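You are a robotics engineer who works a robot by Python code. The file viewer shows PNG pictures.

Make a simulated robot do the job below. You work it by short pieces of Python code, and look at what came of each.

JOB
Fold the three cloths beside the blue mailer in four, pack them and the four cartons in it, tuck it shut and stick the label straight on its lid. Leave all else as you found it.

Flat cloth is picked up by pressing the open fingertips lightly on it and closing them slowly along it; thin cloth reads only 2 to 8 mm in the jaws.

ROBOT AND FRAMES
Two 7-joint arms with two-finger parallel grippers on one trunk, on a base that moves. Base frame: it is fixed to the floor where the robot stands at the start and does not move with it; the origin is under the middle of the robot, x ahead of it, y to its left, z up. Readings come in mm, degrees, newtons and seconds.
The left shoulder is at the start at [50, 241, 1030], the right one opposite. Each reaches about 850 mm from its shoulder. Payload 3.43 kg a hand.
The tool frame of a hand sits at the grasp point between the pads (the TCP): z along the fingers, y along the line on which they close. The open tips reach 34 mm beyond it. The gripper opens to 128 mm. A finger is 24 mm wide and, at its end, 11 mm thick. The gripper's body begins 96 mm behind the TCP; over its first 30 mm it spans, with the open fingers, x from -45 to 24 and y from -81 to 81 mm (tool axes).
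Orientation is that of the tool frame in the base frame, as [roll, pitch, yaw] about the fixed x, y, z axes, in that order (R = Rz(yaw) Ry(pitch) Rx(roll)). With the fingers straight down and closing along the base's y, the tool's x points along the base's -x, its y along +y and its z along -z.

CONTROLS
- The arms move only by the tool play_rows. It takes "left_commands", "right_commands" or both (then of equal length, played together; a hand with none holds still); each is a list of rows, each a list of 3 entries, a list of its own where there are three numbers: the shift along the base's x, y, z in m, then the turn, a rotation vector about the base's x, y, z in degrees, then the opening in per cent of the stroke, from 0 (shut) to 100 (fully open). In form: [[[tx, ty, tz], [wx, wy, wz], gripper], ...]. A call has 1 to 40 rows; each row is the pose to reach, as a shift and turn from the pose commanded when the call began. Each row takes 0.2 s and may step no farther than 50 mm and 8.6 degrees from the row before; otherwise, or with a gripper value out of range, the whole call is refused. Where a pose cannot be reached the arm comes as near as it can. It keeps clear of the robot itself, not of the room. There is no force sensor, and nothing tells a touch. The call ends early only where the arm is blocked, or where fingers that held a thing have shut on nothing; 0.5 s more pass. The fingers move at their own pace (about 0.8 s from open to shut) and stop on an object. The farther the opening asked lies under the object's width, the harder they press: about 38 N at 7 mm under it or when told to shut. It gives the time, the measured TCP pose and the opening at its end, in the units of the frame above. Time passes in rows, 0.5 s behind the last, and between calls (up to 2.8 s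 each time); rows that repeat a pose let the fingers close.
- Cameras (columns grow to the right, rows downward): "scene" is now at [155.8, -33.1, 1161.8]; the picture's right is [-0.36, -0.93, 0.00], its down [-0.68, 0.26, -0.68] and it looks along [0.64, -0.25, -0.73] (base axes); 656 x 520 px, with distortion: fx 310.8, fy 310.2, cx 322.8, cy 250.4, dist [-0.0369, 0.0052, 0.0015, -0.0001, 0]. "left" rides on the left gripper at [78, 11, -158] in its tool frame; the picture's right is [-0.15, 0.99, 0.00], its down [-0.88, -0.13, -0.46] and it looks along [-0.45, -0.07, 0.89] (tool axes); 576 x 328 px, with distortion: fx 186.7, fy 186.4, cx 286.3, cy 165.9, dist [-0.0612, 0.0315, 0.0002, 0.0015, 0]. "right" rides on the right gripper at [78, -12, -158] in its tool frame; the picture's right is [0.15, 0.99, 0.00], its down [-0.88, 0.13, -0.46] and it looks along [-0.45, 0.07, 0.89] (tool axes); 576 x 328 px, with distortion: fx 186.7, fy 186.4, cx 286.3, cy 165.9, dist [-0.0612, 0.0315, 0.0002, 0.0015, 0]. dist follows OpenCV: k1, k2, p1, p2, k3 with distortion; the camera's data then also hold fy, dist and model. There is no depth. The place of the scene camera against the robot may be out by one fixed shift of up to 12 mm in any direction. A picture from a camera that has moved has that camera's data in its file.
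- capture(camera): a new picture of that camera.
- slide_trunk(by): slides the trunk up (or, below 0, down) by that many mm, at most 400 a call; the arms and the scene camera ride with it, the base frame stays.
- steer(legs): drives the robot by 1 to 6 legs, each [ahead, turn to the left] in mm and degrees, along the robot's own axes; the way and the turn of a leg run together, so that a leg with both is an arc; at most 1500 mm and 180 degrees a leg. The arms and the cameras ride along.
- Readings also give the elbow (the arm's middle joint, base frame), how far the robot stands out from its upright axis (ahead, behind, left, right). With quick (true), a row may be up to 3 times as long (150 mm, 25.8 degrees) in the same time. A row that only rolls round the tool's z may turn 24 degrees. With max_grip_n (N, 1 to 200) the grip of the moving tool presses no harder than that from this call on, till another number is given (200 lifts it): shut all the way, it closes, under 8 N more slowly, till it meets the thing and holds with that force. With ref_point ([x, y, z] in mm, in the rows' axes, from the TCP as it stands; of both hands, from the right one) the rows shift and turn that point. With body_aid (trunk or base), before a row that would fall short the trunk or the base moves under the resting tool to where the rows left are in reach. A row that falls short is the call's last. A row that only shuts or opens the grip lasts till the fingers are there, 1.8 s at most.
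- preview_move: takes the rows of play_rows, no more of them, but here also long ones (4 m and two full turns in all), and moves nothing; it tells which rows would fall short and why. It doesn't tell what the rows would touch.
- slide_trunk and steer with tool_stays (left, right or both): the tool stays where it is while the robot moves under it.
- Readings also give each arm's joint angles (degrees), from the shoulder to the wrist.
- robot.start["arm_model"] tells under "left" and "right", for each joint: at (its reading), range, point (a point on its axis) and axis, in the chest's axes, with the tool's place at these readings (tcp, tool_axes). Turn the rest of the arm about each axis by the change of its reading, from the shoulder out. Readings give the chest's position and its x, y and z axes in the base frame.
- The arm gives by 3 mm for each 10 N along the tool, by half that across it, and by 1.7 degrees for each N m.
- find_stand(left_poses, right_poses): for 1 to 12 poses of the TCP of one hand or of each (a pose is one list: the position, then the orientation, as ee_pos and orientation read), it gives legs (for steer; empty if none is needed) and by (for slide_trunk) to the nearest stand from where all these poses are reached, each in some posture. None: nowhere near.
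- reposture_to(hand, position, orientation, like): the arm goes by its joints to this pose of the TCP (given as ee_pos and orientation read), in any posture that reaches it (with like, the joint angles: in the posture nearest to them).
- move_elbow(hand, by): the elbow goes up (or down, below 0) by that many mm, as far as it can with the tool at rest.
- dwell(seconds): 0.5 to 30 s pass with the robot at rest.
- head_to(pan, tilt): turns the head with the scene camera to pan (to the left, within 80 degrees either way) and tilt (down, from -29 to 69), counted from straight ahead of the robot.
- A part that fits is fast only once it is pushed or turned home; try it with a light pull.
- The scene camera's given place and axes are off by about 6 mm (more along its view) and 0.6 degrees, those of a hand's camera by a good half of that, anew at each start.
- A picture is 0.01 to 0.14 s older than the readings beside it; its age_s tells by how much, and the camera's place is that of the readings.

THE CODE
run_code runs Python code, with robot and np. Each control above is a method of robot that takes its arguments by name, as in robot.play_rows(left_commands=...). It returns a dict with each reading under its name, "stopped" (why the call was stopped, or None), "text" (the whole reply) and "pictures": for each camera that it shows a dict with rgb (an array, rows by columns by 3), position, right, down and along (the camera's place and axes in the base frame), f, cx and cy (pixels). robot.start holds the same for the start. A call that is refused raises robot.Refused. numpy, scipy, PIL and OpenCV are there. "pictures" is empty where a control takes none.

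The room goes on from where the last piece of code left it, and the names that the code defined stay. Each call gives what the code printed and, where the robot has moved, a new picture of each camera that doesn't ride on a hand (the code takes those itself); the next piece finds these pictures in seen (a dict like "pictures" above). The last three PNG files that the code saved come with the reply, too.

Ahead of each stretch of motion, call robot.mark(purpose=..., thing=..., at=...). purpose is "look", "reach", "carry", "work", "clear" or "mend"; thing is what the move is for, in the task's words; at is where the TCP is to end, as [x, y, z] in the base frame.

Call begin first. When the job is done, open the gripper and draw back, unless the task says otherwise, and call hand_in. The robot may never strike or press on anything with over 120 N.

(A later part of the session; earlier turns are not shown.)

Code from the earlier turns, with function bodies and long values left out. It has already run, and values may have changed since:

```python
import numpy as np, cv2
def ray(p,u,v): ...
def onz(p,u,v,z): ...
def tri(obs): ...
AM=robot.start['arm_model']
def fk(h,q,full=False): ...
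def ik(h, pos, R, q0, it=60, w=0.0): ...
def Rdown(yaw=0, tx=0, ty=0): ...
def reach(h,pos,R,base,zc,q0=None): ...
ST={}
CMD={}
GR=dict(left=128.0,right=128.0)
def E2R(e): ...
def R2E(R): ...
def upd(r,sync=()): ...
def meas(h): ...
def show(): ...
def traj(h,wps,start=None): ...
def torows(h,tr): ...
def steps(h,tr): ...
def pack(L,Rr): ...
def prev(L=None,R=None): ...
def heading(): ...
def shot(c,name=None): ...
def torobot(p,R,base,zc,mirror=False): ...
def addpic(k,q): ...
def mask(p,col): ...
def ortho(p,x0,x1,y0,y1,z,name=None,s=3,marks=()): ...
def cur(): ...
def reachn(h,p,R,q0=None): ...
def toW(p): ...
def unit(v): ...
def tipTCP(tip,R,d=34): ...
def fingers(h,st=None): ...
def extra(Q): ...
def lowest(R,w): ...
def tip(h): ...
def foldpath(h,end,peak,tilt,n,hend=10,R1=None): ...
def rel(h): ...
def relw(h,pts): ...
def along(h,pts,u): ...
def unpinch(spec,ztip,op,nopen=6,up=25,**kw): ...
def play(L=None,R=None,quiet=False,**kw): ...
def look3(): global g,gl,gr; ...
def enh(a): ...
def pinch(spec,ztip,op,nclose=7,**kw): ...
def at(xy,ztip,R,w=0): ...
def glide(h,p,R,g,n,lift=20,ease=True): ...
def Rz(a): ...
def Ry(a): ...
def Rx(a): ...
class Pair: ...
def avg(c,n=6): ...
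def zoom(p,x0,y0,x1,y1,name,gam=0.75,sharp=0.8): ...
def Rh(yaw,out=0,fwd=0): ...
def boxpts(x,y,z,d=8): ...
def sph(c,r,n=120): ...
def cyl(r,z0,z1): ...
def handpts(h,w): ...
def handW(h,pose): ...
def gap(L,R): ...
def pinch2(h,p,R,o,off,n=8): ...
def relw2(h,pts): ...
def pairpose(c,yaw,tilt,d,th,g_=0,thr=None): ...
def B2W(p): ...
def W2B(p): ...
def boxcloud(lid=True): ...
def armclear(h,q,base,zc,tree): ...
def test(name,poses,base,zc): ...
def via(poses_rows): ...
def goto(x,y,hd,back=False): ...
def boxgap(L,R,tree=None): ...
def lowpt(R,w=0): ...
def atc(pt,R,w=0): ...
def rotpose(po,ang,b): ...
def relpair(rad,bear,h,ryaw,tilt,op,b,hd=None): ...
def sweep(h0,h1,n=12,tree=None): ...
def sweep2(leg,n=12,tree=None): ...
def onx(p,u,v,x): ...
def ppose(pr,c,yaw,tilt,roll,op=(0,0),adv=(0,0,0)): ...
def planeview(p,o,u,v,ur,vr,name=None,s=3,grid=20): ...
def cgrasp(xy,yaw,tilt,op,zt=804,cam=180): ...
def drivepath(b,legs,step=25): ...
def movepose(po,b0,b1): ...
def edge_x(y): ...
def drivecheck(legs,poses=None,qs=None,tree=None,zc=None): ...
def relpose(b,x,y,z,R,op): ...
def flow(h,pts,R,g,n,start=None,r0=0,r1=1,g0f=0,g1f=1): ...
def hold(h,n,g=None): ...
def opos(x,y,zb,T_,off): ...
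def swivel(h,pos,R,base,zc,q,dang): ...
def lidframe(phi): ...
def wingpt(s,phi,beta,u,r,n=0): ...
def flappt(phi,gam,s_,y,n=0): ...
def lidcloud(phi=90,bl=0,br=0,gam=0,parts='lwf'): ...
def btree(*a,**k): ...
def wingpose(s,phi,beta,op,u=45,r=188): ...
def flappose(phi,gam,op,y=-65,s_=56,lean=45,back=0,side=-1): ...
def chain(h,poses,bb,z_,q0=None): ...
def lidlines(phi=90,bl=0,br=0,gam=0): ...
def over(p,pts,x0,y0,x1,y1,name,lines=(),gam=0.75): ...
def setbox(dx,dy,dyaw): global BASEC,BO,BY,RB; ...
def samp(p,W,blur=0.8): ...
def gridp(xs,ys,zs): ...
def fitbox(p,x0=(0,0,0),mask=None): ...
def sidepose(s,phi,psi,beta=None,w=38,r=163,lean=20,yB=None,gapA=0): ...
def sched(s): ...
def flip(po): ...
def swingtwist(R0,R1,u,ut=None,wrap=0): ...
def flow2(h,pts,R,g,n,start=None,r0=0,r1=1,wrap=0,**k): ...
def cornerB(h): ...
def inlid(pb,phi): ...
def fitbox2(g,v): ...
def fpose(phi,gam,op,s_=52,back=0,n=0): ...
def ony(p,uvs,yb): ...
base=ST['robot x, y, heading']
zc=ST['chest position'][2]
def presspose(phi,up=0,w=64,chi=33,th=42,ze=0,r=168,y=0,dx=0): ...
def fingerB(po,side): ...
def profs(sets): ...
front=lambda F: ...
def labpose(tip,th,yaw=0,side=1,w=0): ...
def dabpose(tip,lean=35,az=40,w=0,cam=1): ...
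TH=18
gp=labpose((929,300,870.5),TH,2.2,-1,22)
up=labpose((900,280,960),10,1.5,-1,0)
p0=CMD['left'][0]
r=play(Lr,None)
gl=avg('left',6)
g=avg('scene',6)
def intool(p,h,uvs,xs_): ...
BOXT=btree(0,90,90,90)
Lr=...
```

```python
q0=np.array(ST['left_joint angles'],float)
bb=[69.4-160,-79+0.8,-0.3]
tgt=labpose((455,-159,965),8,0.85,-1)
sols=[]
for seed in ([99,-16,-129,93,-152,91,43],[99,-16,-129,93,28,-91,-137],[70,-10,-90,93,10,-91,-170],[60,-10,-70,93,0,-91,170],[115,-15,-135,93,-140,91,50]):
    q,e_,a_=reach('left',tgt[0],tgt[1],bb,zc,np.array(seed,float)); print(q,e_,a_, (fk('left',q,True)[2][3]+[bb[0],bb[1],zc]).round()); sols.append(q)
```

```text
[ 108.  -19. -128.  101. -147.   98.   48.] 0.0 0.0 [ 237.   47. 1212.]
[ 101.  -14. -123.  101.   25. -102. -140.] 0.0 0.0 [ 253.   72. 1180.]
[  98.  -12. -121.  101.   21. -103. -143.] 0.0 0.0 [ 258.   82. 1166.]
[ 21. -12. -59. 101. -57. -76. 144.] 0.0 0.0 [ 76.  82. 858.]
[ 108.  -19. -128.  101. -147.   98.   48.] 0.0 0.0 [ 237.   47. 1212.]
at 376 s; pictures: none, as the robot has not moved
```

```python
def stand(legs):
    x,y,hd=base
    for L_,tn in legs:
        h0=np.radians(hd);t=np.radians(tn)
        if abs(tn)<1e-6: x+=L_*np.cos(h0);y+=L_*np.sin(h0)
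        else: x+=L_*(np.sin(h0+t)-np.sin(h0))/t; y+=L_*(np.cos(h0)-np.cos(h0+t))/t
        hd+=tn
    return [x,y,hd]
rgL=np.array(AM['left']['range'])
def family(h,po,bb,z_,n=60):
    rng=np.random.default_rng(0); rg=np.array(AM[h]['range']); out=[]
    Rb=Rz(bb[2]); p=Rb.T@(po[0]-[bb[0],bb[1],z_]); R=Rb.T@po[1]
    for k in range(n):
        q,e,a=ik(h,p,R,rng.uniform(rg[:,0],rg[:,1]),it=40)
        if e<1 and a<0.5: out.append((np.minimum(q-rg[:,0],rg[:,1]-q).min(),q))
    out.sort(key=lambda t:-t[0]); return out
lay=labpose((461,-159,899),10,0.85,-1)
for legs in ([[-160,0]],[[-230,0]],[[-180,-15]],[[-220,-25]],[[-130,35],[-110,-35]],[[-130,40],[-130,-50]]):
    bb=stand(legs); F=family('left',lay,bb,zc)
    pos_=[f for f in F if f[1][5]>0][:1]; neg=[f for f in F if f[1][5]<0][:1]
    d=dabpose((555,-159,885),25,0.85,40,-1); rq=reach('right',d[0],d[1],bb,zc,np.array([95,18,-98,77,-106,72,61.]))
    print(legs,np.round(bb).tolist(),[(round(m),q.round().astype(int).tolist()) for m,q in pos_+neg],'R',rq[0].astype(int).tolist(),rq[1])
```

```text
[[-160, 0]] [-91.0, -78.0, -0.0] [(20, [34, -3, -74, 95, 135, 85, -17]), (14, [27, -6, -67, 95, -52, -79, 158])] R [95, 18, -98, 75, -105, 72, 60] 0.0
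[[-230, 0]] [-161.0, -78.0, -0.0] [(19, [42, -4, -71, 83, 142, 77, -12]), (17, [80, -6, -115, 83, 3, -89, -155])] R [92, 7, -95, 47, -102, 69, 42] 0.0
[[-180, -15]] [-108.0, -55.0, -15.0] [(22, [22, -1, -55, 100, 123, 82, -24]), (19, [18, -3, -51, 100, -60, -78, 153])] R [92, -8, -94, 43, -101, 68, 38] 0.0
[[-220, -25]] [-143.0, -31.0, -25.0] [(28, [24, 5, -49, 100, 125, 84, -23]), (20, [17, -2, -40, 100, -62, -76, 152])] R [89, -22, -90, 5, -96, 64, 13] 140.9
[[-130, 35], [-110, -35]] [-156.0, -149.0, -0.0] [(25, [28, 2, -56, 96, 135, 68, -25]), (21, [24, 0, -52, 96, -47, -65, 151])] R [91, -6, -95, 34, -102, 69, 42] 0.0
[[-130, 40], [-130, -50]] [-172.0, -154.0, -10.0] [(31, [21, 8, -44, 103, 133, 67, -29]), (25, [17, 3, -39, 103, -50, -63, 147])] R [89, -22, -93, 5, -98, 65, 26] 103.3
at 376 s; pictures: none, as the robot has not moved
```

```python
bb=stand([[-200,0]])
tgt=labpose((455,-159,975),8,0.85,-1)
def jpath(q0,q1,bb,n=10):
    for u in np.linspace(0,1,n+1):
        q=q0+(q1-q0)*u; p,R,pts,_=fk('left',q,True); Rb=Rz(bb[2]); P=Rb@p+[bb[0],bb[1],zc]; Rw=Rb@R
        po=(P,Rw,0); labtip=P+Rw@[0,28,137]
        print(round(u,1),P.round(),'z',Rw[:,2].round(2),'y',Rw[:,1].round(2),'hand',round(BOXT.query(handW('left',po))[0].min()),'lab z',labtip[2].round(),'arm',armclear('left',q,bb,zc,BOXT),'elb',(Rb@pts[3]+[bb[0],bb[1],zc]).round())
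for seed in ([99,-16,-129,93,-152,91,43],[85,-8,-115,90,8,-92,-150]):
    q,e_,a_=reach('left',tgt[0],tgt[1],bb,zc,np.array(seed,float)); print(q,e_); jpath(q0,q,bb)
    print('then',chain('left',[lay,labpose((432,-159,904),10,0.85,-1)],bb,zc,q))
```

```text
[ 107.  -16. -128.   96. -150.   92.   43.] 0.0
0.0 [666. 281. 968.] z [ 0.98  0.02 -0.18] y [-0.18 -0.01 -0.98] hand 202 lab z 916.0 arm 265 elb [138. 302. 961.]
0.1 [671. 161. 987.] z [ 0.97 -0.12 -0.22] y [-0.24 -0.1  -0.97] hand 151 lab z 930.0 arm 208 elb [163. 277. 977.]
0.2 [ 656.   50. 1005.] z [ 0.93 -0.24 -0.27] y [-0.32 -0.15 -0.94] hand 91 lab z 941.0 arm 172 elb [184. 252. 996.]
0.3 [ 624.  -48. 1017.] z [ 0.89 -0.32 -0.33] y [-0.39 -0.17 -0.9 ] hand 86 lab z 946.0 arm 161 elb [ 202.  226. 1018.]
0.4 [ 581. -127. 1019.] z [ 0.85 -0.36 -0.38] y [-0.46 -0.15 -0.88] hand 96 lab z 942.0 arm 168 elb [ 215.  201. 1044.]
0.5 [ 534. -184. 1013.] z [ 0.83 -0.36 -0.43] y [-0.5  -0.12 -0.86] hand 95 lab z 929.0 arm 184 elb [ 224.  175. 1071.]
0.6 [ 490. -218.  999.] z [ 0.83 -0.32 -0.46] y [-0.51 -0.08 -0.86] hand 85 lab z 912.0 arm 201 elb [ 229.  151. 1099.]
0.7 [ 454. -230.  982.] z [ 0.85 -0.25 -0.46] y [-0.49 -0.05 -0.87] hand 69 lab z 895.0 arm 208 elb [ 229.  127. 1128.]
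0.8 [ 430. -221.  969.] z [ 0.9  -0.16 -0.41] y [-0.42 -0.03 -0.91] hand 58 lab z 887.0 arm 212 elb [ 225.  104. 1156.]
0.9 [ 419. -197.  965.] z [ 0.95 -0.07 -0.31] y [-0.31 -0.01 -0.95] hand 57 lab z 896.0 arm 211 elb [ 217.   82. 1183.]
1.0 [ 418. -161.  975.] z [ 0.99  0.01 -0.15] y [-0.15  0.01 -0.99] hand 71 lab z 928.0 arm 205 elb [ 205.   61. 1209.]
then [([95, -17, -132, 88, -157, 91, 44], np.float64(0.0), np.float64(0.0)), ([97, -18, -132, 93, -154, 95, 47], np.float64(0.0), np.float64(0.0))]
[ 100.  -11. -121.   96.   21.  -96. -145.] 0.0
0.0 [666. 281. 968.] z [ 0.98  0.02 -0.18] y [-0.18 -0.01 -0.98] hand 202 lab z 916.0 arm 265 elb [138. 302. 961.]
0.1 [ 667.  126. 1048.] z [ 0.95 -0.3   0.05] y [ 0.02 -0.12 -0.99] hand 156 lab z 1028.0 arm 211 elb [160. 280. 974.]
0.2 [ 630.    2. 1129.] z [ 0.82 -0.5   0.28] y [ 0.14 -0.3  -0.94] hand 139 lab z 1141.0 arm 173 elb [179. 257. 991.]
0.3 [ 578.  -88. 1194.] z [ 0.68 -0.57  0.47] y [ 0.17 -0.5  -0.85] hand 149 lab z 1234.0 arm 157 elb [ 196.  234. 1010.]
0.4 [ 530. -150. 1235.] z [ 0.6  -0.55  0.58] y [ 0.13 -0.65 -0.75] hand 156 lab z 1294.0 arm 158 elb [ 209.  212. 1031.]
0.5 [ 495. -197. 1247.] z [ 0.61 -0.51  0.61] y [ 0.05 -0.74 -0.67] hand 167 lab z 1312.0 arm 170 elb [ 219.  189. 1054.]
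0.6 [ 473. -235. 1228.] z [ 0.69 -0.48  0.54] y [-0.02 -0.76 -0.65] hand 176 lab z 1284.0 arm 186 elb [ 226.  167. 1078.]
0.7 [ 458. -261. 1179.] z [ 0.8  -0.46  0.39] y [-0.07 -0.71 -0.7 ] hand 175 lab z 1213.0 arm 195 elb [ 229.  146. 1103.]
0.8 [ 445. -264. 1110.] z [ 0.9  -0.4   0.18] y [-0.09 -0.57 -0.81] hand 137 lab z 1112.0 arm 202 elb [ 229.  125. 1128.]
0.9 [ 433. -233. 1037.] z [ 0.97 -0.25 -0.02] y [-0.1  -0.33 -0.94] hand 97 lab z 1008.0 arm 206 elb [ 225.  105. 1153.]
1.0 [ 419. -165.  983.] z [ 0.99  0.   -0.13] y [-0.13 -0.   -0.99] hand 79 lab z 937.0 arm 207 elb [ 219.   85. 1177.]
then [([85, -9, -121, 88, 10, -94, -148], np.float64(0.0), np.float64(0.0)), ([87, -10, -122, 93, 12, -100, -146], np.float64(0.0), np.float64(0.0))]
at 376 s; pictures: none, as the robot has not moved
```

```python
sh=np.array([200,0,0.]); S=lambda po:(po[0]+sh,po[1],po[2])
l2=S(lay); l3=S(labpose((432,-159,904),10,0.85,-1,10))
def carry(pm,ym,zm):
    w=[S(labpose((700,170,975+zm*0.4),10+pm*0.6,ym*0.6,-1)),S(labpose((640,0,985+zm),10+pm,ym,-1)),S(labpose((520,-135,975+zm),10+pm,ym*0.7,-1)),S(labpose((461,-159,955),8,0.85,-1))]
    return traj('left',[(a[0],a[1],0,n) for a,n in zip(w,(4,5,4,5))])
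for pm,ym,zm in((0,0,0),(15,-20,20),(25,-20,30),(25,0,30),(35,-20,40),(15,-40,20),(-25,0,0),(-25,-20,0)):
    Lr=carry(pm,ym,zm)
    print(pm,ym,zm,robot.preview_move(left_commands=torows('left',Lr+[l2,l3]))['text'][:210])
```

```text
0 0 0 left hand would fall short: row 2, 3, 4, 5, 6, 7, 8, 9, 10, 11, 12, 13, 14, 15, 16, 17, 18, 19, 20 (row 2: joint 5 at its end (1 is at the shoulder); short by 18.0 mm and 0.0 degrees; another posture of the arm
15 -20 20 every row is in reach
25 -20 30 every row is in reach
25 0 30 every row is in reach
35 -20 40 every row is in reach
15 -40 20 every row is in reach
-25 0 0 left hand would fall short: row 10 (row 10: the arm would meet the robot's body; short by 22.0 mm and 0.0 degrees; another posture of the arm reaches the last pose; with body_aid the robot looks for a place fro
-25 -20 0 left hand would fall short: row 12, 13, 14, 15, 16, 17, 18, 19, 20 (row 12: the arm would meet the robot's body; short by 41.0 mm and 1.0 degrees; another posture of the arm reaches the last pose; with body_aid
at 376 s; pictures: scene
```

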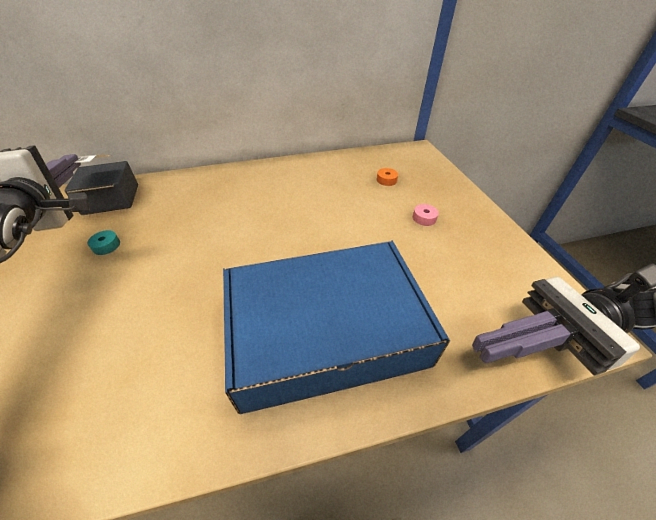

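```python
print(onz(g,650,385,0.),onz(g,460,449,0.))
robot.mark(purpose='carry',thing='label',at=[427,-159,905])
r=robot.steer(legs=[[-200,0]]); upd(r,sync=('left','right')); show()
print([l for l in r['text'].split('\n') if not l.startswith(('left','right','chest'))])
g=avg('scene',8); gl=avg('left',2)
ortho(g,370,640,-340,20,885,'a.png',s=3); zoom(gl,220,60,380,200,'b.png',gam=0.8)
```

```text
[  399.00917703 -1536.69906967     0.        ] [ 382.08344762 -634.73173846    0.        ]
left pos [663.  279.8 966.2] err [0. 0. 0.] ang 0.0 w 0.4 q [48, 28, -25, 63, -163, 24, -69] elb [135.0, 300.0, 960.0]
right pos [ 170.7 -363.4  903.4] err [0. 0. 0.] ang 0.0 w 5.7 q [77, 83, -120, 94, 2, 82, -128] elb [-36.0, -628.0, 1111.0]
t 378.3 chest [-133.4, -80.2, 1133.4] base [-138.0, -81.7, -0.2] stopped None
['time_s: 378.3', 'trunk travel left (down, up): [-305.0, 96.0]', 'robot x, y, heading: [-138.0, -81.7, -0.2]', 'stands out: [830.0, 280.0, 450.0, 600.0]', 'head pan, tilt: [-11.9, 45.0]']
at 378 s; pictures: scene, a.png, b.png
```

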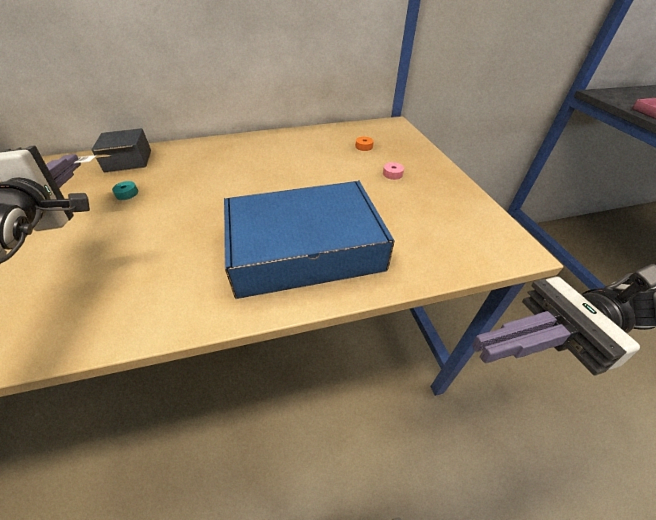

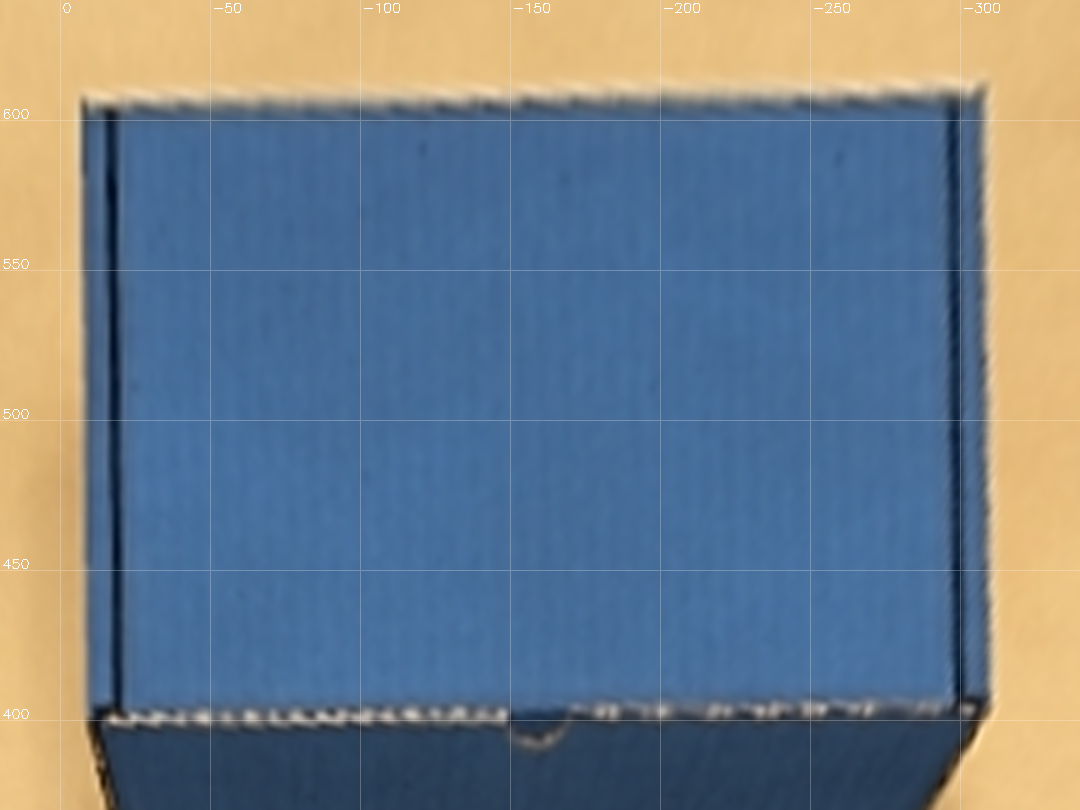

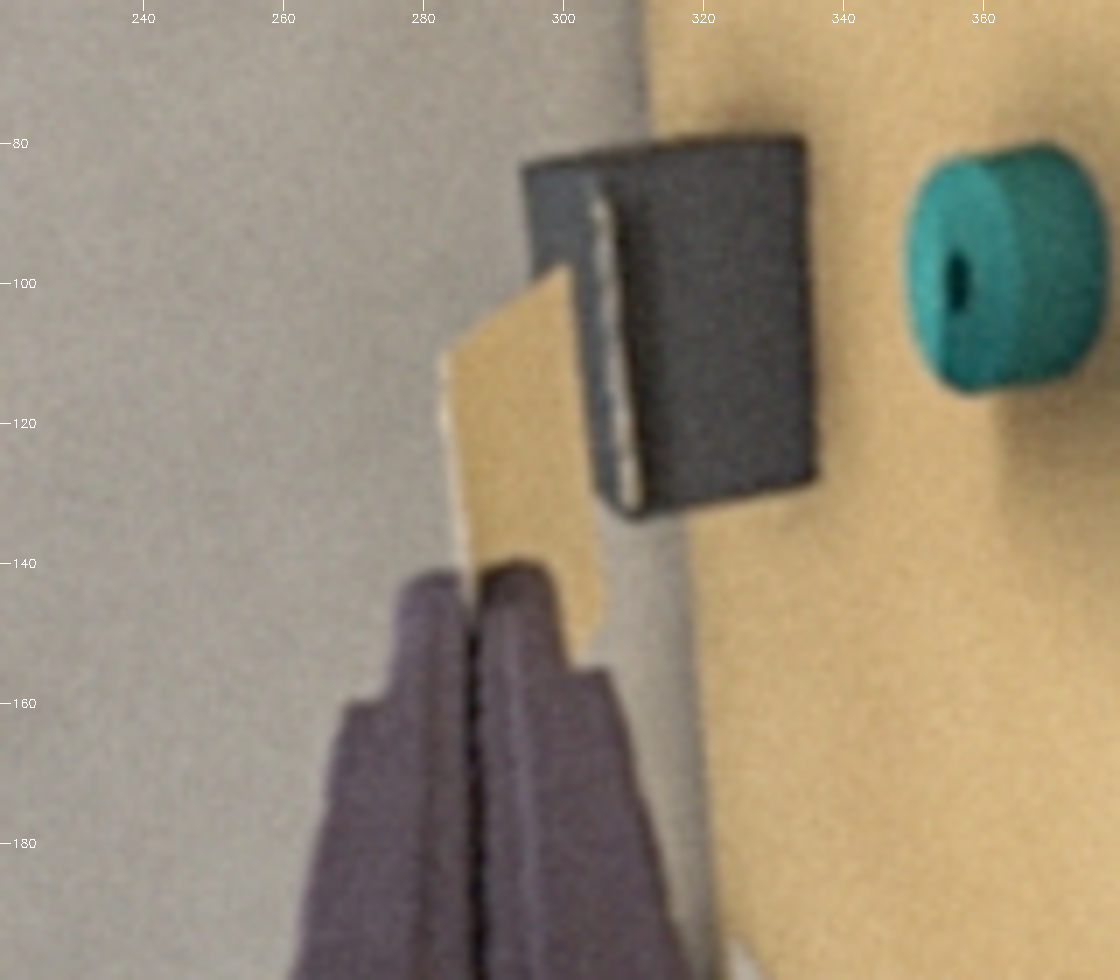

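```python
base=[-134.,-80.2,-0.2]; zc=ST['chest position'][2]
GR['left']=0
LY=1.0
w=[labpose((700,170,985),19,-12,-1),labpose((635,0,1005),25,-20,-1),labpose((520,-135,995),24,-13,-1),labpose((461,-158.5,948),8,LY,-1)]
Lr=traj('left',[(a[0],a[1],0,n) for a,n in zip(w,(5,5,4,5))])
rh=dabpose((548,-252,950),25,LY,40,-1)
Rr=flow('right',[[270,-365,965],[440,-310,1000],rh[0]],rh[1],40,19,g0f=0.3)
l3=labpose((432,-159,904),10,LY,-1,10); lay=labpose((461,-158.5,899),10,LY,-1)
r2=dabpose((550,-158,885),25,LY,40,-1)
prev(Lr,Rr)
print(robot.preview_move(left_commands=torows('left',Lr+[lay,l3]),right_commands=torows('right',Rr+[rh,r2]))['text'])
print(gap(Lr,Rr)); print(boxgap(Lr,Rr)); print([round((l[0]+l[1]@[0,28,137])[2]) for l in Lr]); print([round(handW('right',l)[:,2].min()) for l in Rr])
```

```text
rows 19 {'left': (np.float64(53.8), np.float64(4.2)), 'right': (np.float64(27.6), np.float64(5.5))}
every row is in reach
every row is in reach
[573, 557, 539, 518, 496, 465, 425, 378, 330, 284, 227, 178, 119, 85, 83, 75, 67, 69, 77]
[[198, 195, 191, 187, 183, 176, 158, 138, 121, 111, 103, 100, 96, 94, 88, 84, 77, 64, 49], [208, 194, 179, 164, 148, 132, 115, 98, 85, 78, 77, 78, 77, 76, 73, 71, 69, 66, 64]]
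[917, 919, 922, 923, 925, 928, 932, 935, 937, 936, 936, 934, 931, 928, 928, 926, 921, 914, 906]
[870, 887, 904, 921, 932, 938, 943, 948, 953, 957, 960, 962, 962, 961, 959, 957, 955, 952, 950]
at 378 s; pictures: scene
```

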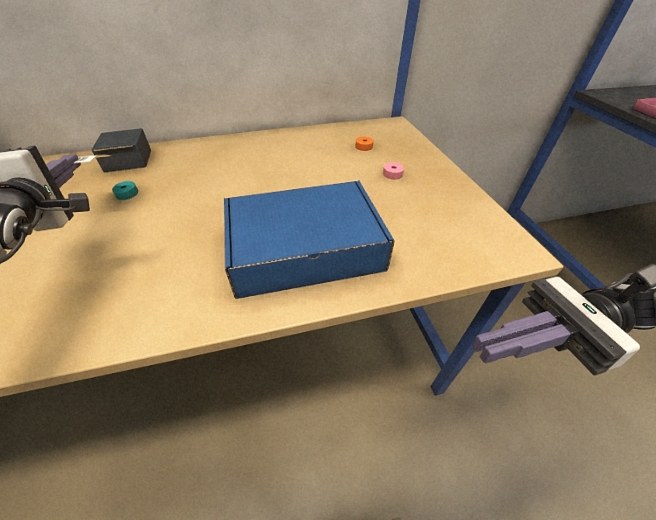

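```python
w[-1]=labpose((461,-158.5,952),8,LY,-1)
Lr=traj('left',[(a[0],a[1],0,n) for a,n in zip(w,(6,6,5,6))])
Rr=flow('right',[[270,-365,965],[440,-310,1000],rh[0]],rh[1],40,23,g0f=0.3)
print(min(gap(Lr,Rr)))
robot.mark(purpose='carry',thing='label',at=lay[0].round().tolist())
r=play(Lr,Rr)
gl=avg('left',6); gr=avg('right',6); g=avg('scene',6)
zoom(gr,130,0,500,260,'a.png',gam=0.9); zoom(gl,220,40,400,200,'b.png',gam=0.8); zoom(g,200,120,420,300,'c.png')
```

```text
66
left pos [ 427.1 -157.7  956.2] err [-0.2  1.4 -0.5] ang 0.2 w 0.4 q [94, -9, -121, 93, -164, 95, 33] elb [220.0, 93.0, 1147.0]
right pos [ 534.  -251.7  985.6] err [ 0.4  0.6 -0.3] ang 0.3 w 39.7 q [108, 24, -109, 68, -87, 66, 43] elb [193.0, -433.0, 1216.0]
t 384.3 chest [-133.8, -80.1, 1133.1] base [-130.9, -78.0, -0.2] stopped None
at 384 s; pictures: scene, a.png, b.png, c.png
```

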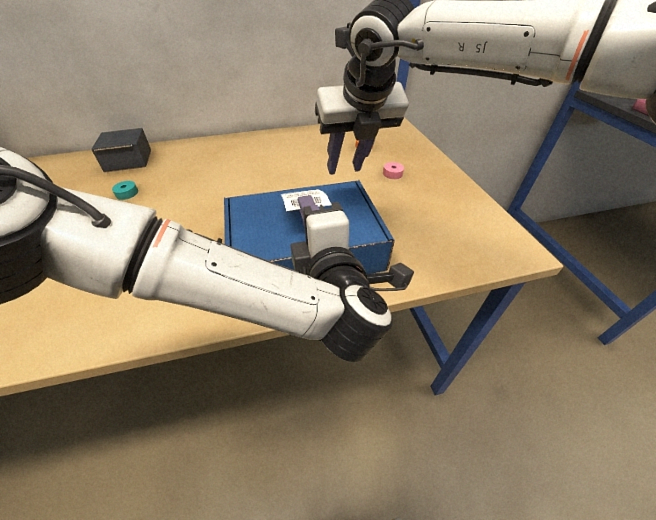

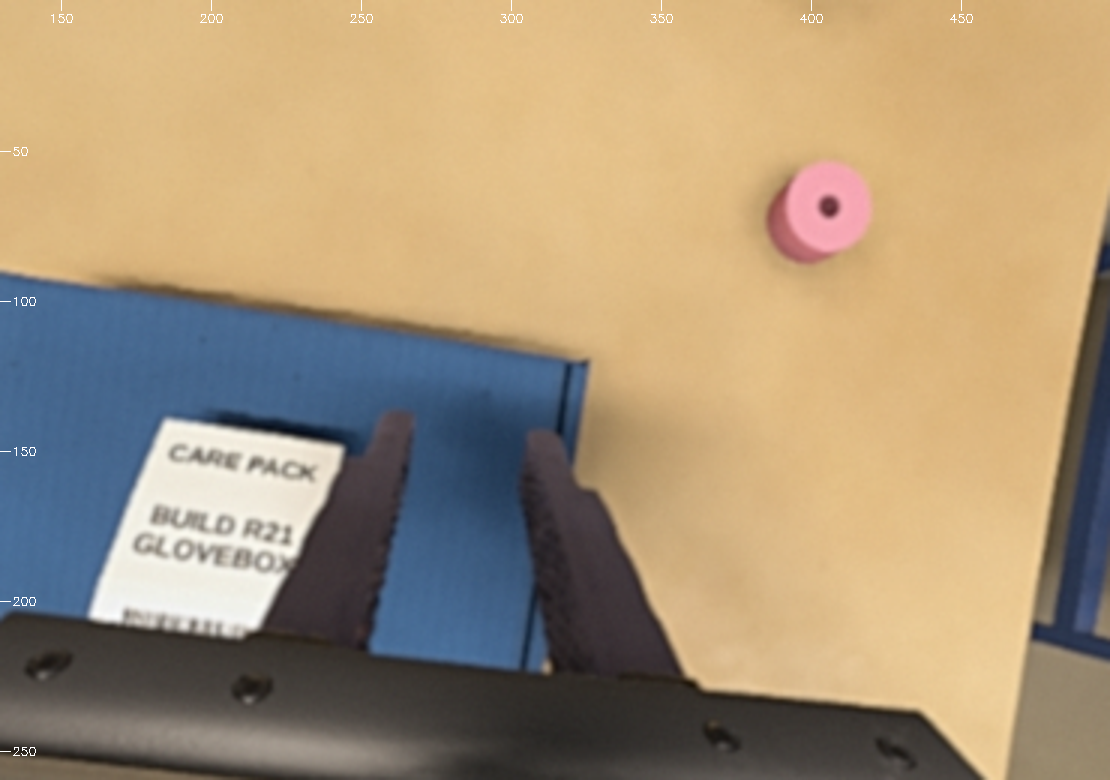

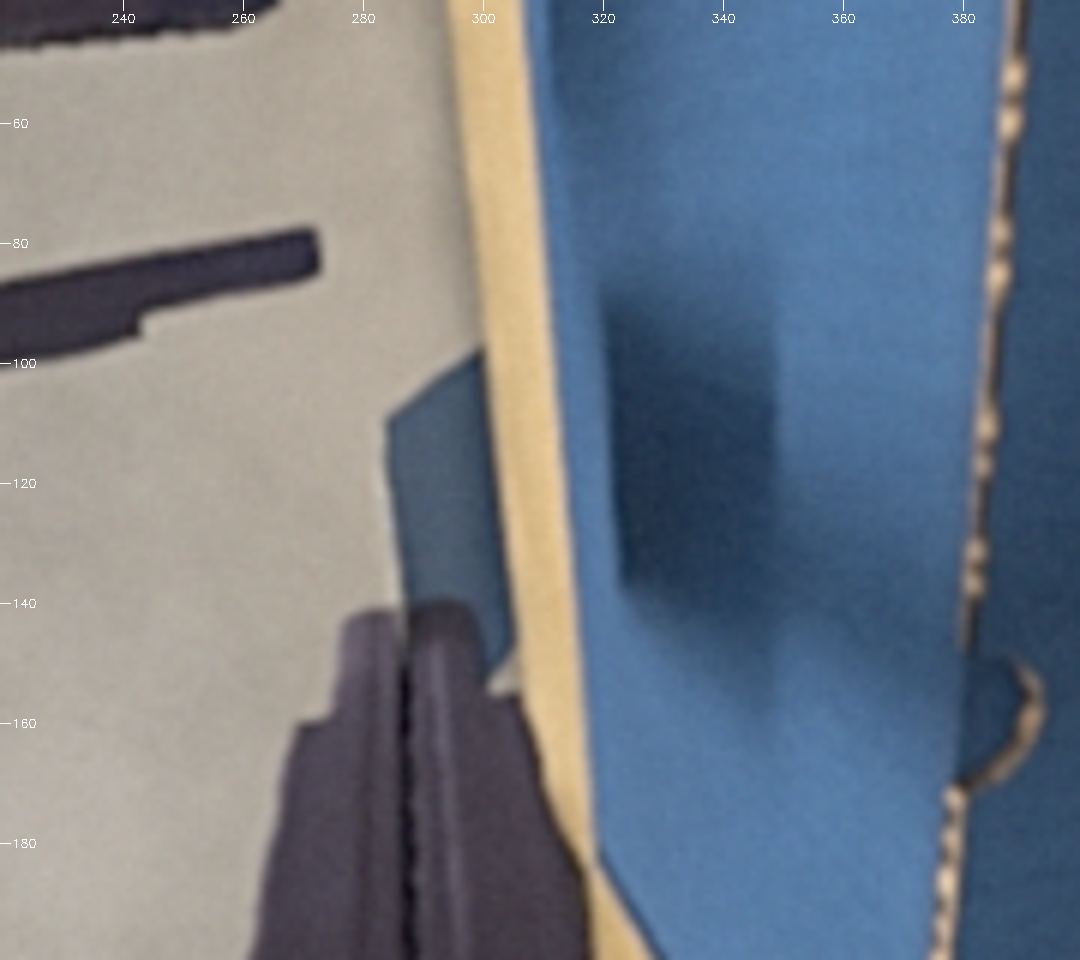

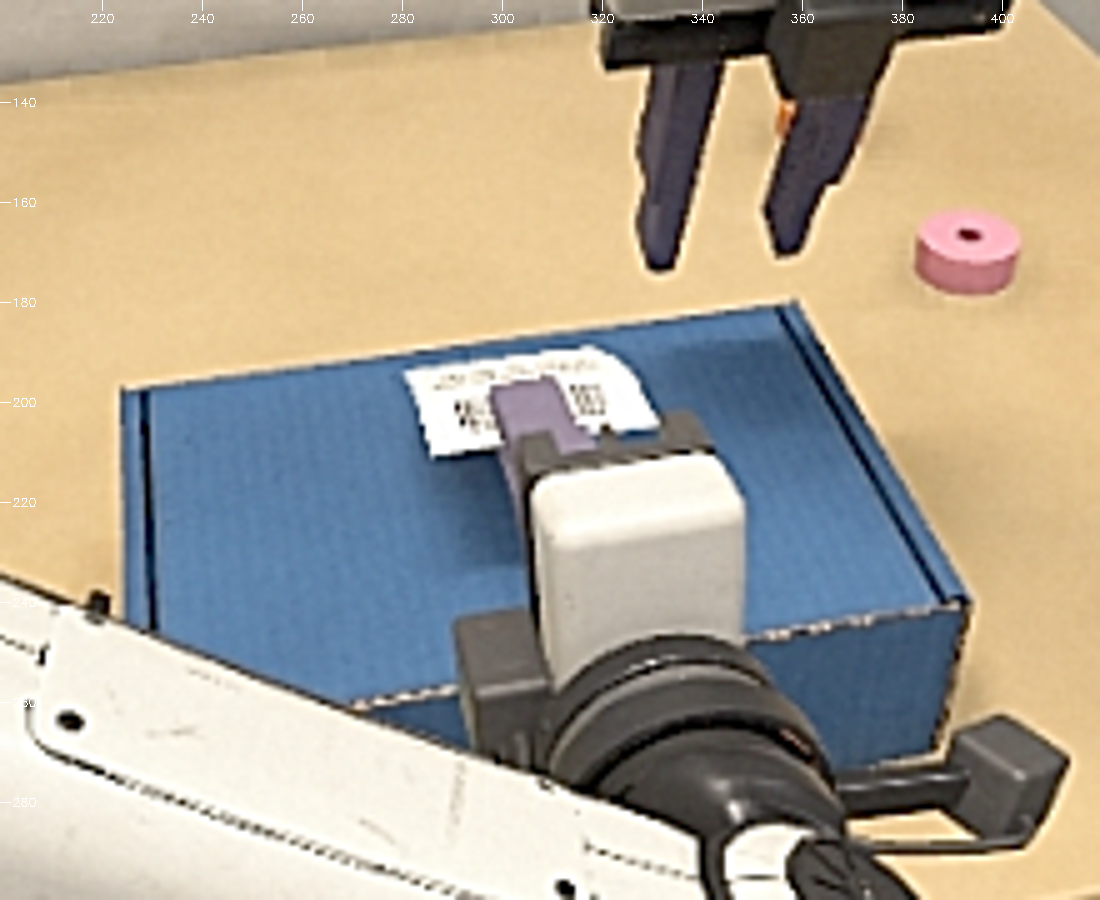

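```python
FLc,e1=tri([(gr,184,139),(gl,306,148)]); FRc,e2=tri([(gr,244.5,148),(gl,300,97.5)])
print('far corners',FLc,e1,FRc,e2,'yaw',np.degrees(np.arctan2(FRc[0]-FLc[0],FLc[1]-FRc[1])))
zf=(FLc[2]+FRc[2])/2; a,b=onz(gr,184,139,zf),onz(gr,244.5,148,zf); print('level',a,b,np.degrees(np.arctan2(b[0]-a[0],a[1]-b[1])))
a,b=onz(gr,130,90.2,885.),onz(gr,318,120.5,885.); print('lid back edge',a,b,np.degrees(np.arctan2(b[0]-a[0],a[1]-b[1])))
a,b=onz(gr,319.5,122,885.),onz(gr,304.5,220,885.); print('right slit',a,b,np.degrees(np.arctan2(a[1]-b[1],a[0]-b[0])))
P0,R0=meas('left'); tipL=P0+34*R0[:,2]; print('tip',tipL)
a,b=onz(g,285.5,211.5,tipL[2]+2.5),onz(g,332,205,tipL[2]+2.5); print('near corners',a,b,np.degrees(np.arctan2(b[0]-a[0],a[1]-b[1])))
ortho(gr,470,640,-330,-60,zf,'a.png',s=4); ortho(gr,470,640,-330,0,885,'b.png',s=3)
```

```text
far corners [ 542.9 -121.6  914.6] [1.0, 1.0] [ 543.3 -200.   915.6] [1.4, 1.4] yaw 0.2923228692285368
level [ 543.17155304 -122.92184848  915.1       ] [ 543.50977991 -201.3997511   915.1       ] 0.24693386676632223
lid back edge [600.5842118  -24.51043641 885.        ] [ 601.40458162 -297.38568374  885.        ] 0.17225302526406477
right slit [ 599.5899885 -299.9729657  885.       ] [ 449.97441922 -301.07722012  885.        ] 0.4228702232519481
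tip [ 460.75691438 -157.18799946  951.4093873 ]
near corners [ 440.89561258 -122.00161829  953.9093873 ] [ 441.56598371 -201.11115527  953.9093873 ] 0.48551057685970567
at 384 s; pictures: a.png, b.png
```

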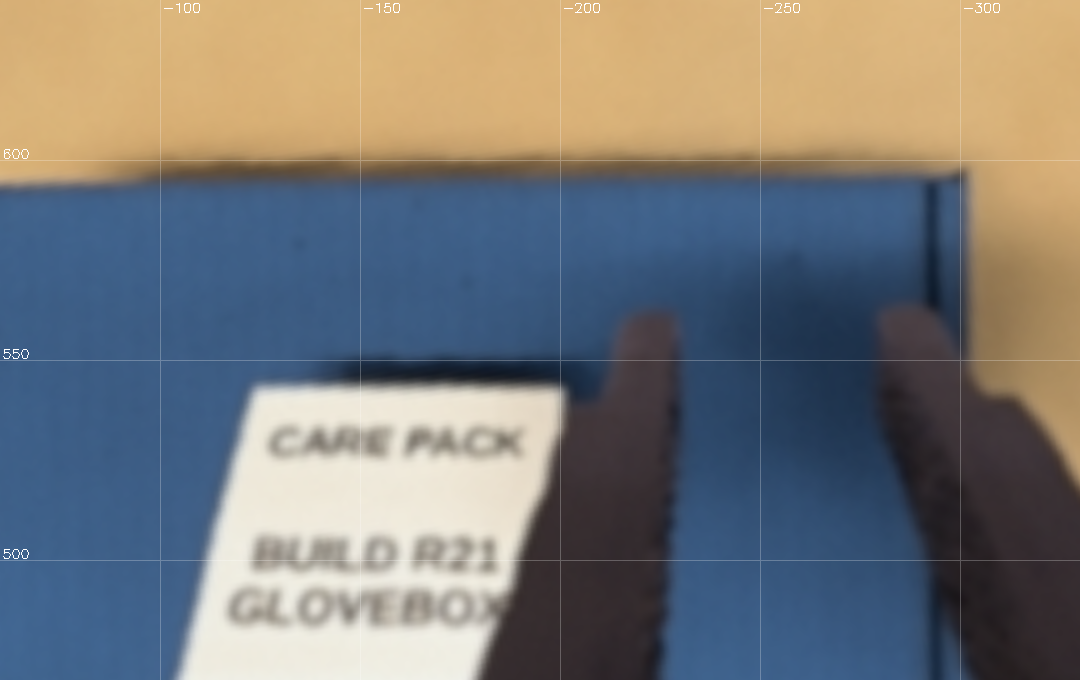

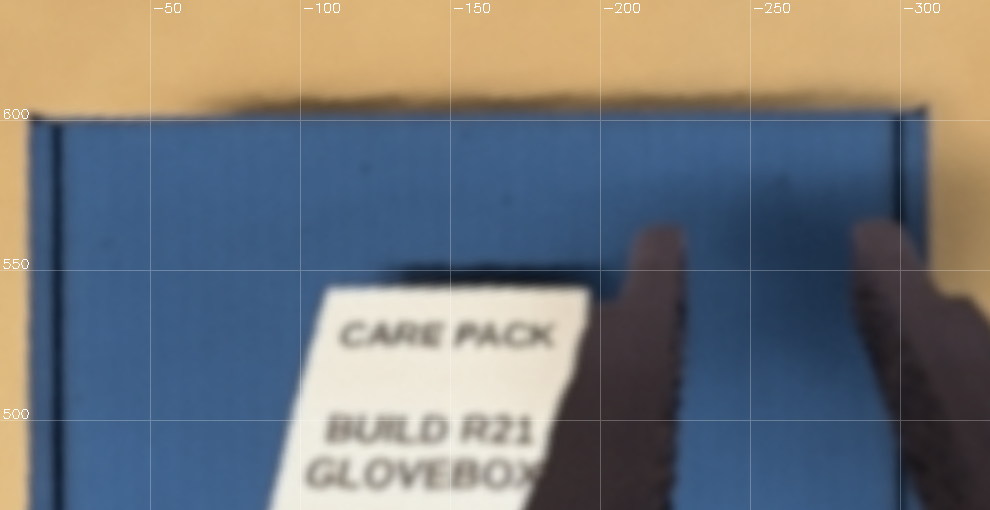

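```python
im=gr['rgb'][:,:,0].astype(float); pts=[]
for v in range(141,204,3):
    row=im[v,150:195]; lo=row[:4].mean(); hi=row.max(); k=np.argmax(row>(lo+hi)/2); u=150+k-1+((lo+hi)/2-row[k-1])/(row[k]-row[k-1])
    o,d=ray(gr,u,v); pts.append(o+d*(-122.9-o[1])/d[1])
pts=np.array(pts); print(pts[:,[0,2]].round(1).tolist())
print(np.degrees(np.arctan2(pts[2:,2]-pts[:-2,2],pts[:-2,0]-pts[2:,0])).round())
Y0=-156.2; LY=1.3
seq=[labpose((470,Y0,940),9,LY,-1),labpose((473.5,Y0,930),9,LY,-1),labpose((474,Y0,923),9,LY,-1),labpose((471.5,Y0,916),10.5,LY,-1),labpose((469,Y0,910),12,LY,-1),labpose((467.5,Y0,906),13,LY,-1)]
Lr=seq
rp=dabpose((556,-159.5,905),25,0.7,42,-1)
Rr=flow('right',[[540,-215,980],rp[0]],rp[1],42,6)
r2=dabpose((556,-159.5,883),25,0.7,42,-1); l3=labpose((430,Y0,915),13,LY,-1,10)
print(robot.preview_move(left_commands=torows('left',Lr+[Lr[-1],l3]),right_commands=torows('right',Rr+[r2,r2]))['text'])
print(gap(Lr,Rr),[(a[0].round()) for a in Rr]); print(boxgap(Lr,None))
```

```text
[[540.5, 915.7], [536.5, 917.9], [532.5, 920.2], [528.6, 922.3], [524.8, 924.8], [521.0, 926.5], [517.3, 929.0], [513.6, 930.8], [510.1, 933.1], [506.5, 934.6], [503.0, 936.4], [499.6, 938.0], [496.2, 939.6], [492.8, 941.4], [489.5, 943.1], [486.2, 944.5], [483.0, 946.2], [479.9, 948.1], [476.7, 949.4], [473.5, 950.3], [470.3, 951.5]]
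[30. 29. 31. 29. 29. 30. 29. 28. 26. 26. 25. 27. 28. 25. 26. 29. 27. 20.
 19.]
every row is in reach
[69, 65, 64, 65, 65, 63] [array([ 537., -239.,  985.]), array([ 540., -221.,  981.]), array([ 541., -202.,  975.]), array([ 541., -184.,  964.]), array([ 542., -170.,  952.]), array([ 542., -160.,  941.])]
[[42, 32, 25, 19, 13, 10]]
at 384 s; pictures: scene
```

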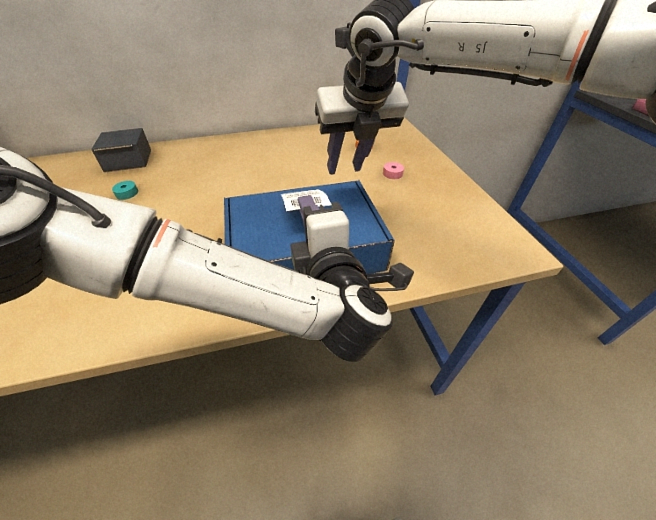

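```python
Lr=[labpose((468,Y0,943),8.5,LY,-1),labpose((473.5,Y0,932),9,LY,-1),labpose((474.3,Y0,924.5),9,LY,-1),labpose((471.6,Y0,917.5),12,LY,-1),labpose((469.2,Y0,911),15,LY,-1),labpose((467.6,Y0,905),17.5,LY,-1)]
rp=dabpose((549,-159.5,908),25,0.7,42,-1)
Rr=flow('right',[[535,-215,982],rp[0]],rp[1],42,6)
robot.mark(purpose='carry',thing='label',at=Lr[-1][0].round().tolist())
r=play(Lr,Rr)
gl=avg('left',4); gr=avg('right',4); g=avg('scene',4)
ortho(gr,470,640,-330,0,885.5,'a.png',s=3); zoom(gl,220,40,400,200,'b.png',gam=0.8); zoom(g,200,120,420,300,'c.png')
```

```text
left pos [ 435.1 -156.   915. ] err [-0.1  0.9 -0.2] ang 0.2 w 0.4 q [93, -8, -120, 90, -158, 88, 32] elb [221.0, 98.0, 1138.0]
right pos [ 534.7 -159.2  943.9] err [0.1 0.5 0. ] ang 0.1 w 42.6 q [103, 11, -110, 61, -90, 65, 52] elb [216.0, -363.0, 1196.0]
t 386.1 chest [-133.9, -80.2, 1132.9] base [-130.9, -78.1, -0.2] stopped None
at 386 s; pictures: scene, a.png, b.png, c.png
```

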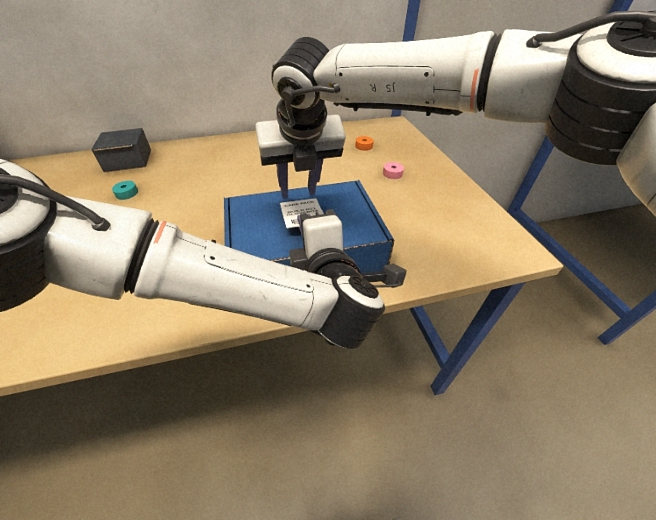

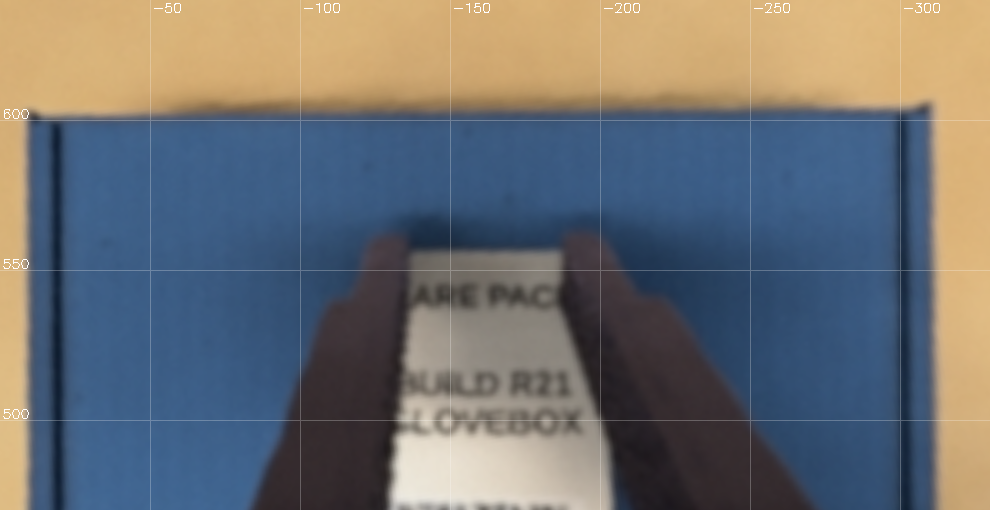

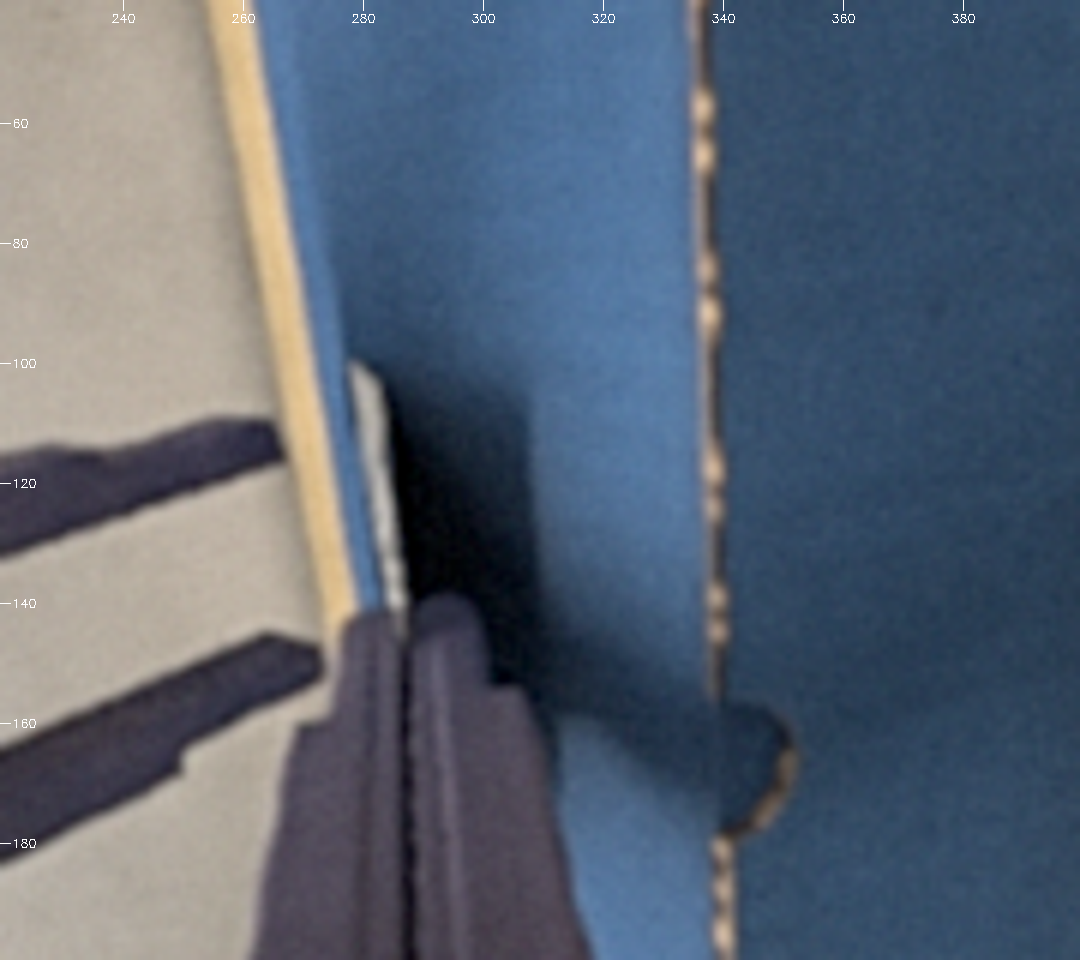

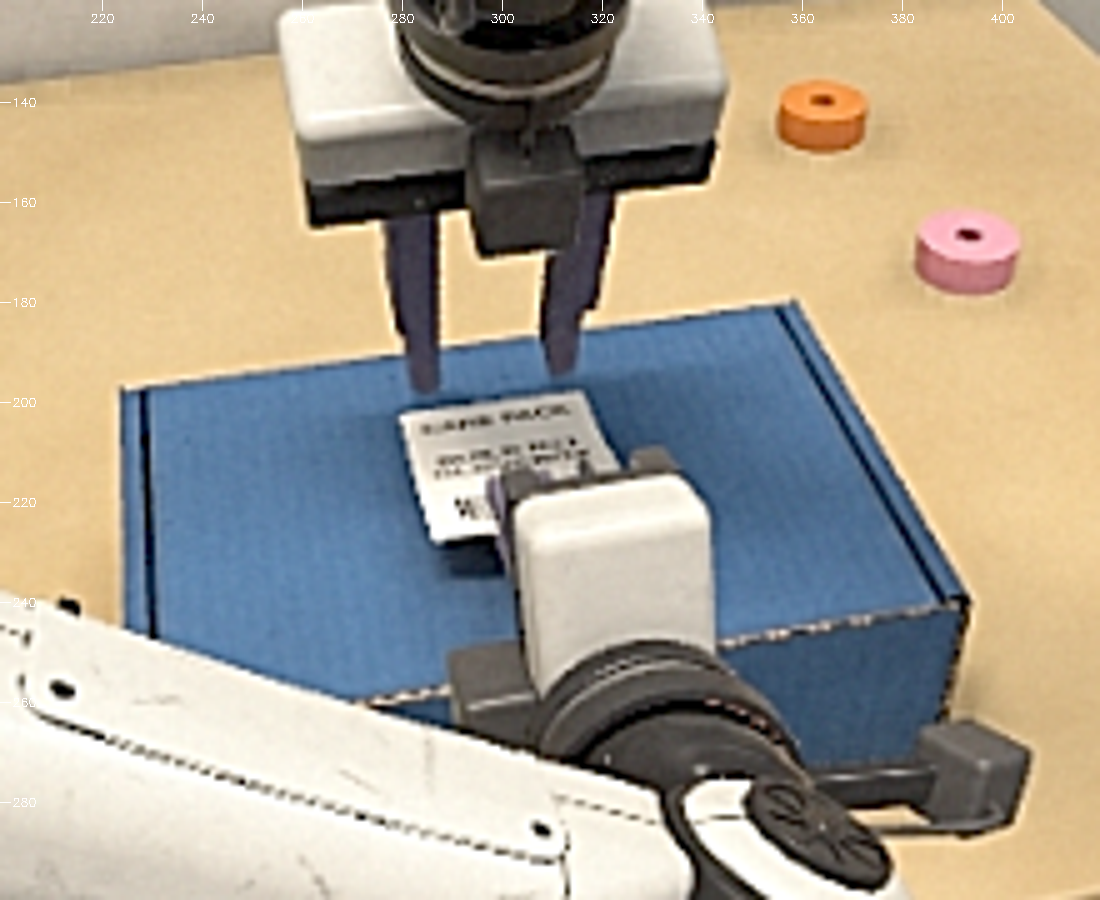

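```python
D=lambda x,z,w=42:dabpose((x+10.9,-159.5,z),25,0.7,w,-1)
pl=labpose((468.6,Y0,905),17.5,LY,-1)
Rr=[D(538,897),D(538,889),D(538,885),D(538,883)]
robot.mark(purpose='work',thing='label',at=Rr[-1][0].round().tolist())
r=play([pl]*4,Rr)
gl=avg('left',4); gr=avg('right',4); g=avg('scene',4)
ortho(gr,470,640,-330,0,885.5,'a.png',s=3); zoom(gl,220,40,400,200,'b.png',gam=0.8); zoom(g,200,120,420,300,'c.png')
```

```text
left pos [ 436.1 -156.2  915.1] err [-0.1  0.7 -0.1] ang 0.1 w 0.4 q [93, -8, -120, 90, -158, 88, 32] elb [221.0, 98.0, 1138.0]
right pos [ 534.6 -159.3  921.6] err [0.1 0.4 2.7] ang 0.1 w 42.6 q [101, 11, -111, 62, -91, 63, 53] elb [219.0, -363.0, 1185.0]
t 387.1 chest [-134.2, -80.2, 1133.0] base [-130.9, -78.1, -0.2] stopped None
at 387 s; pictures: scene, a.png, b.png, c.png
```

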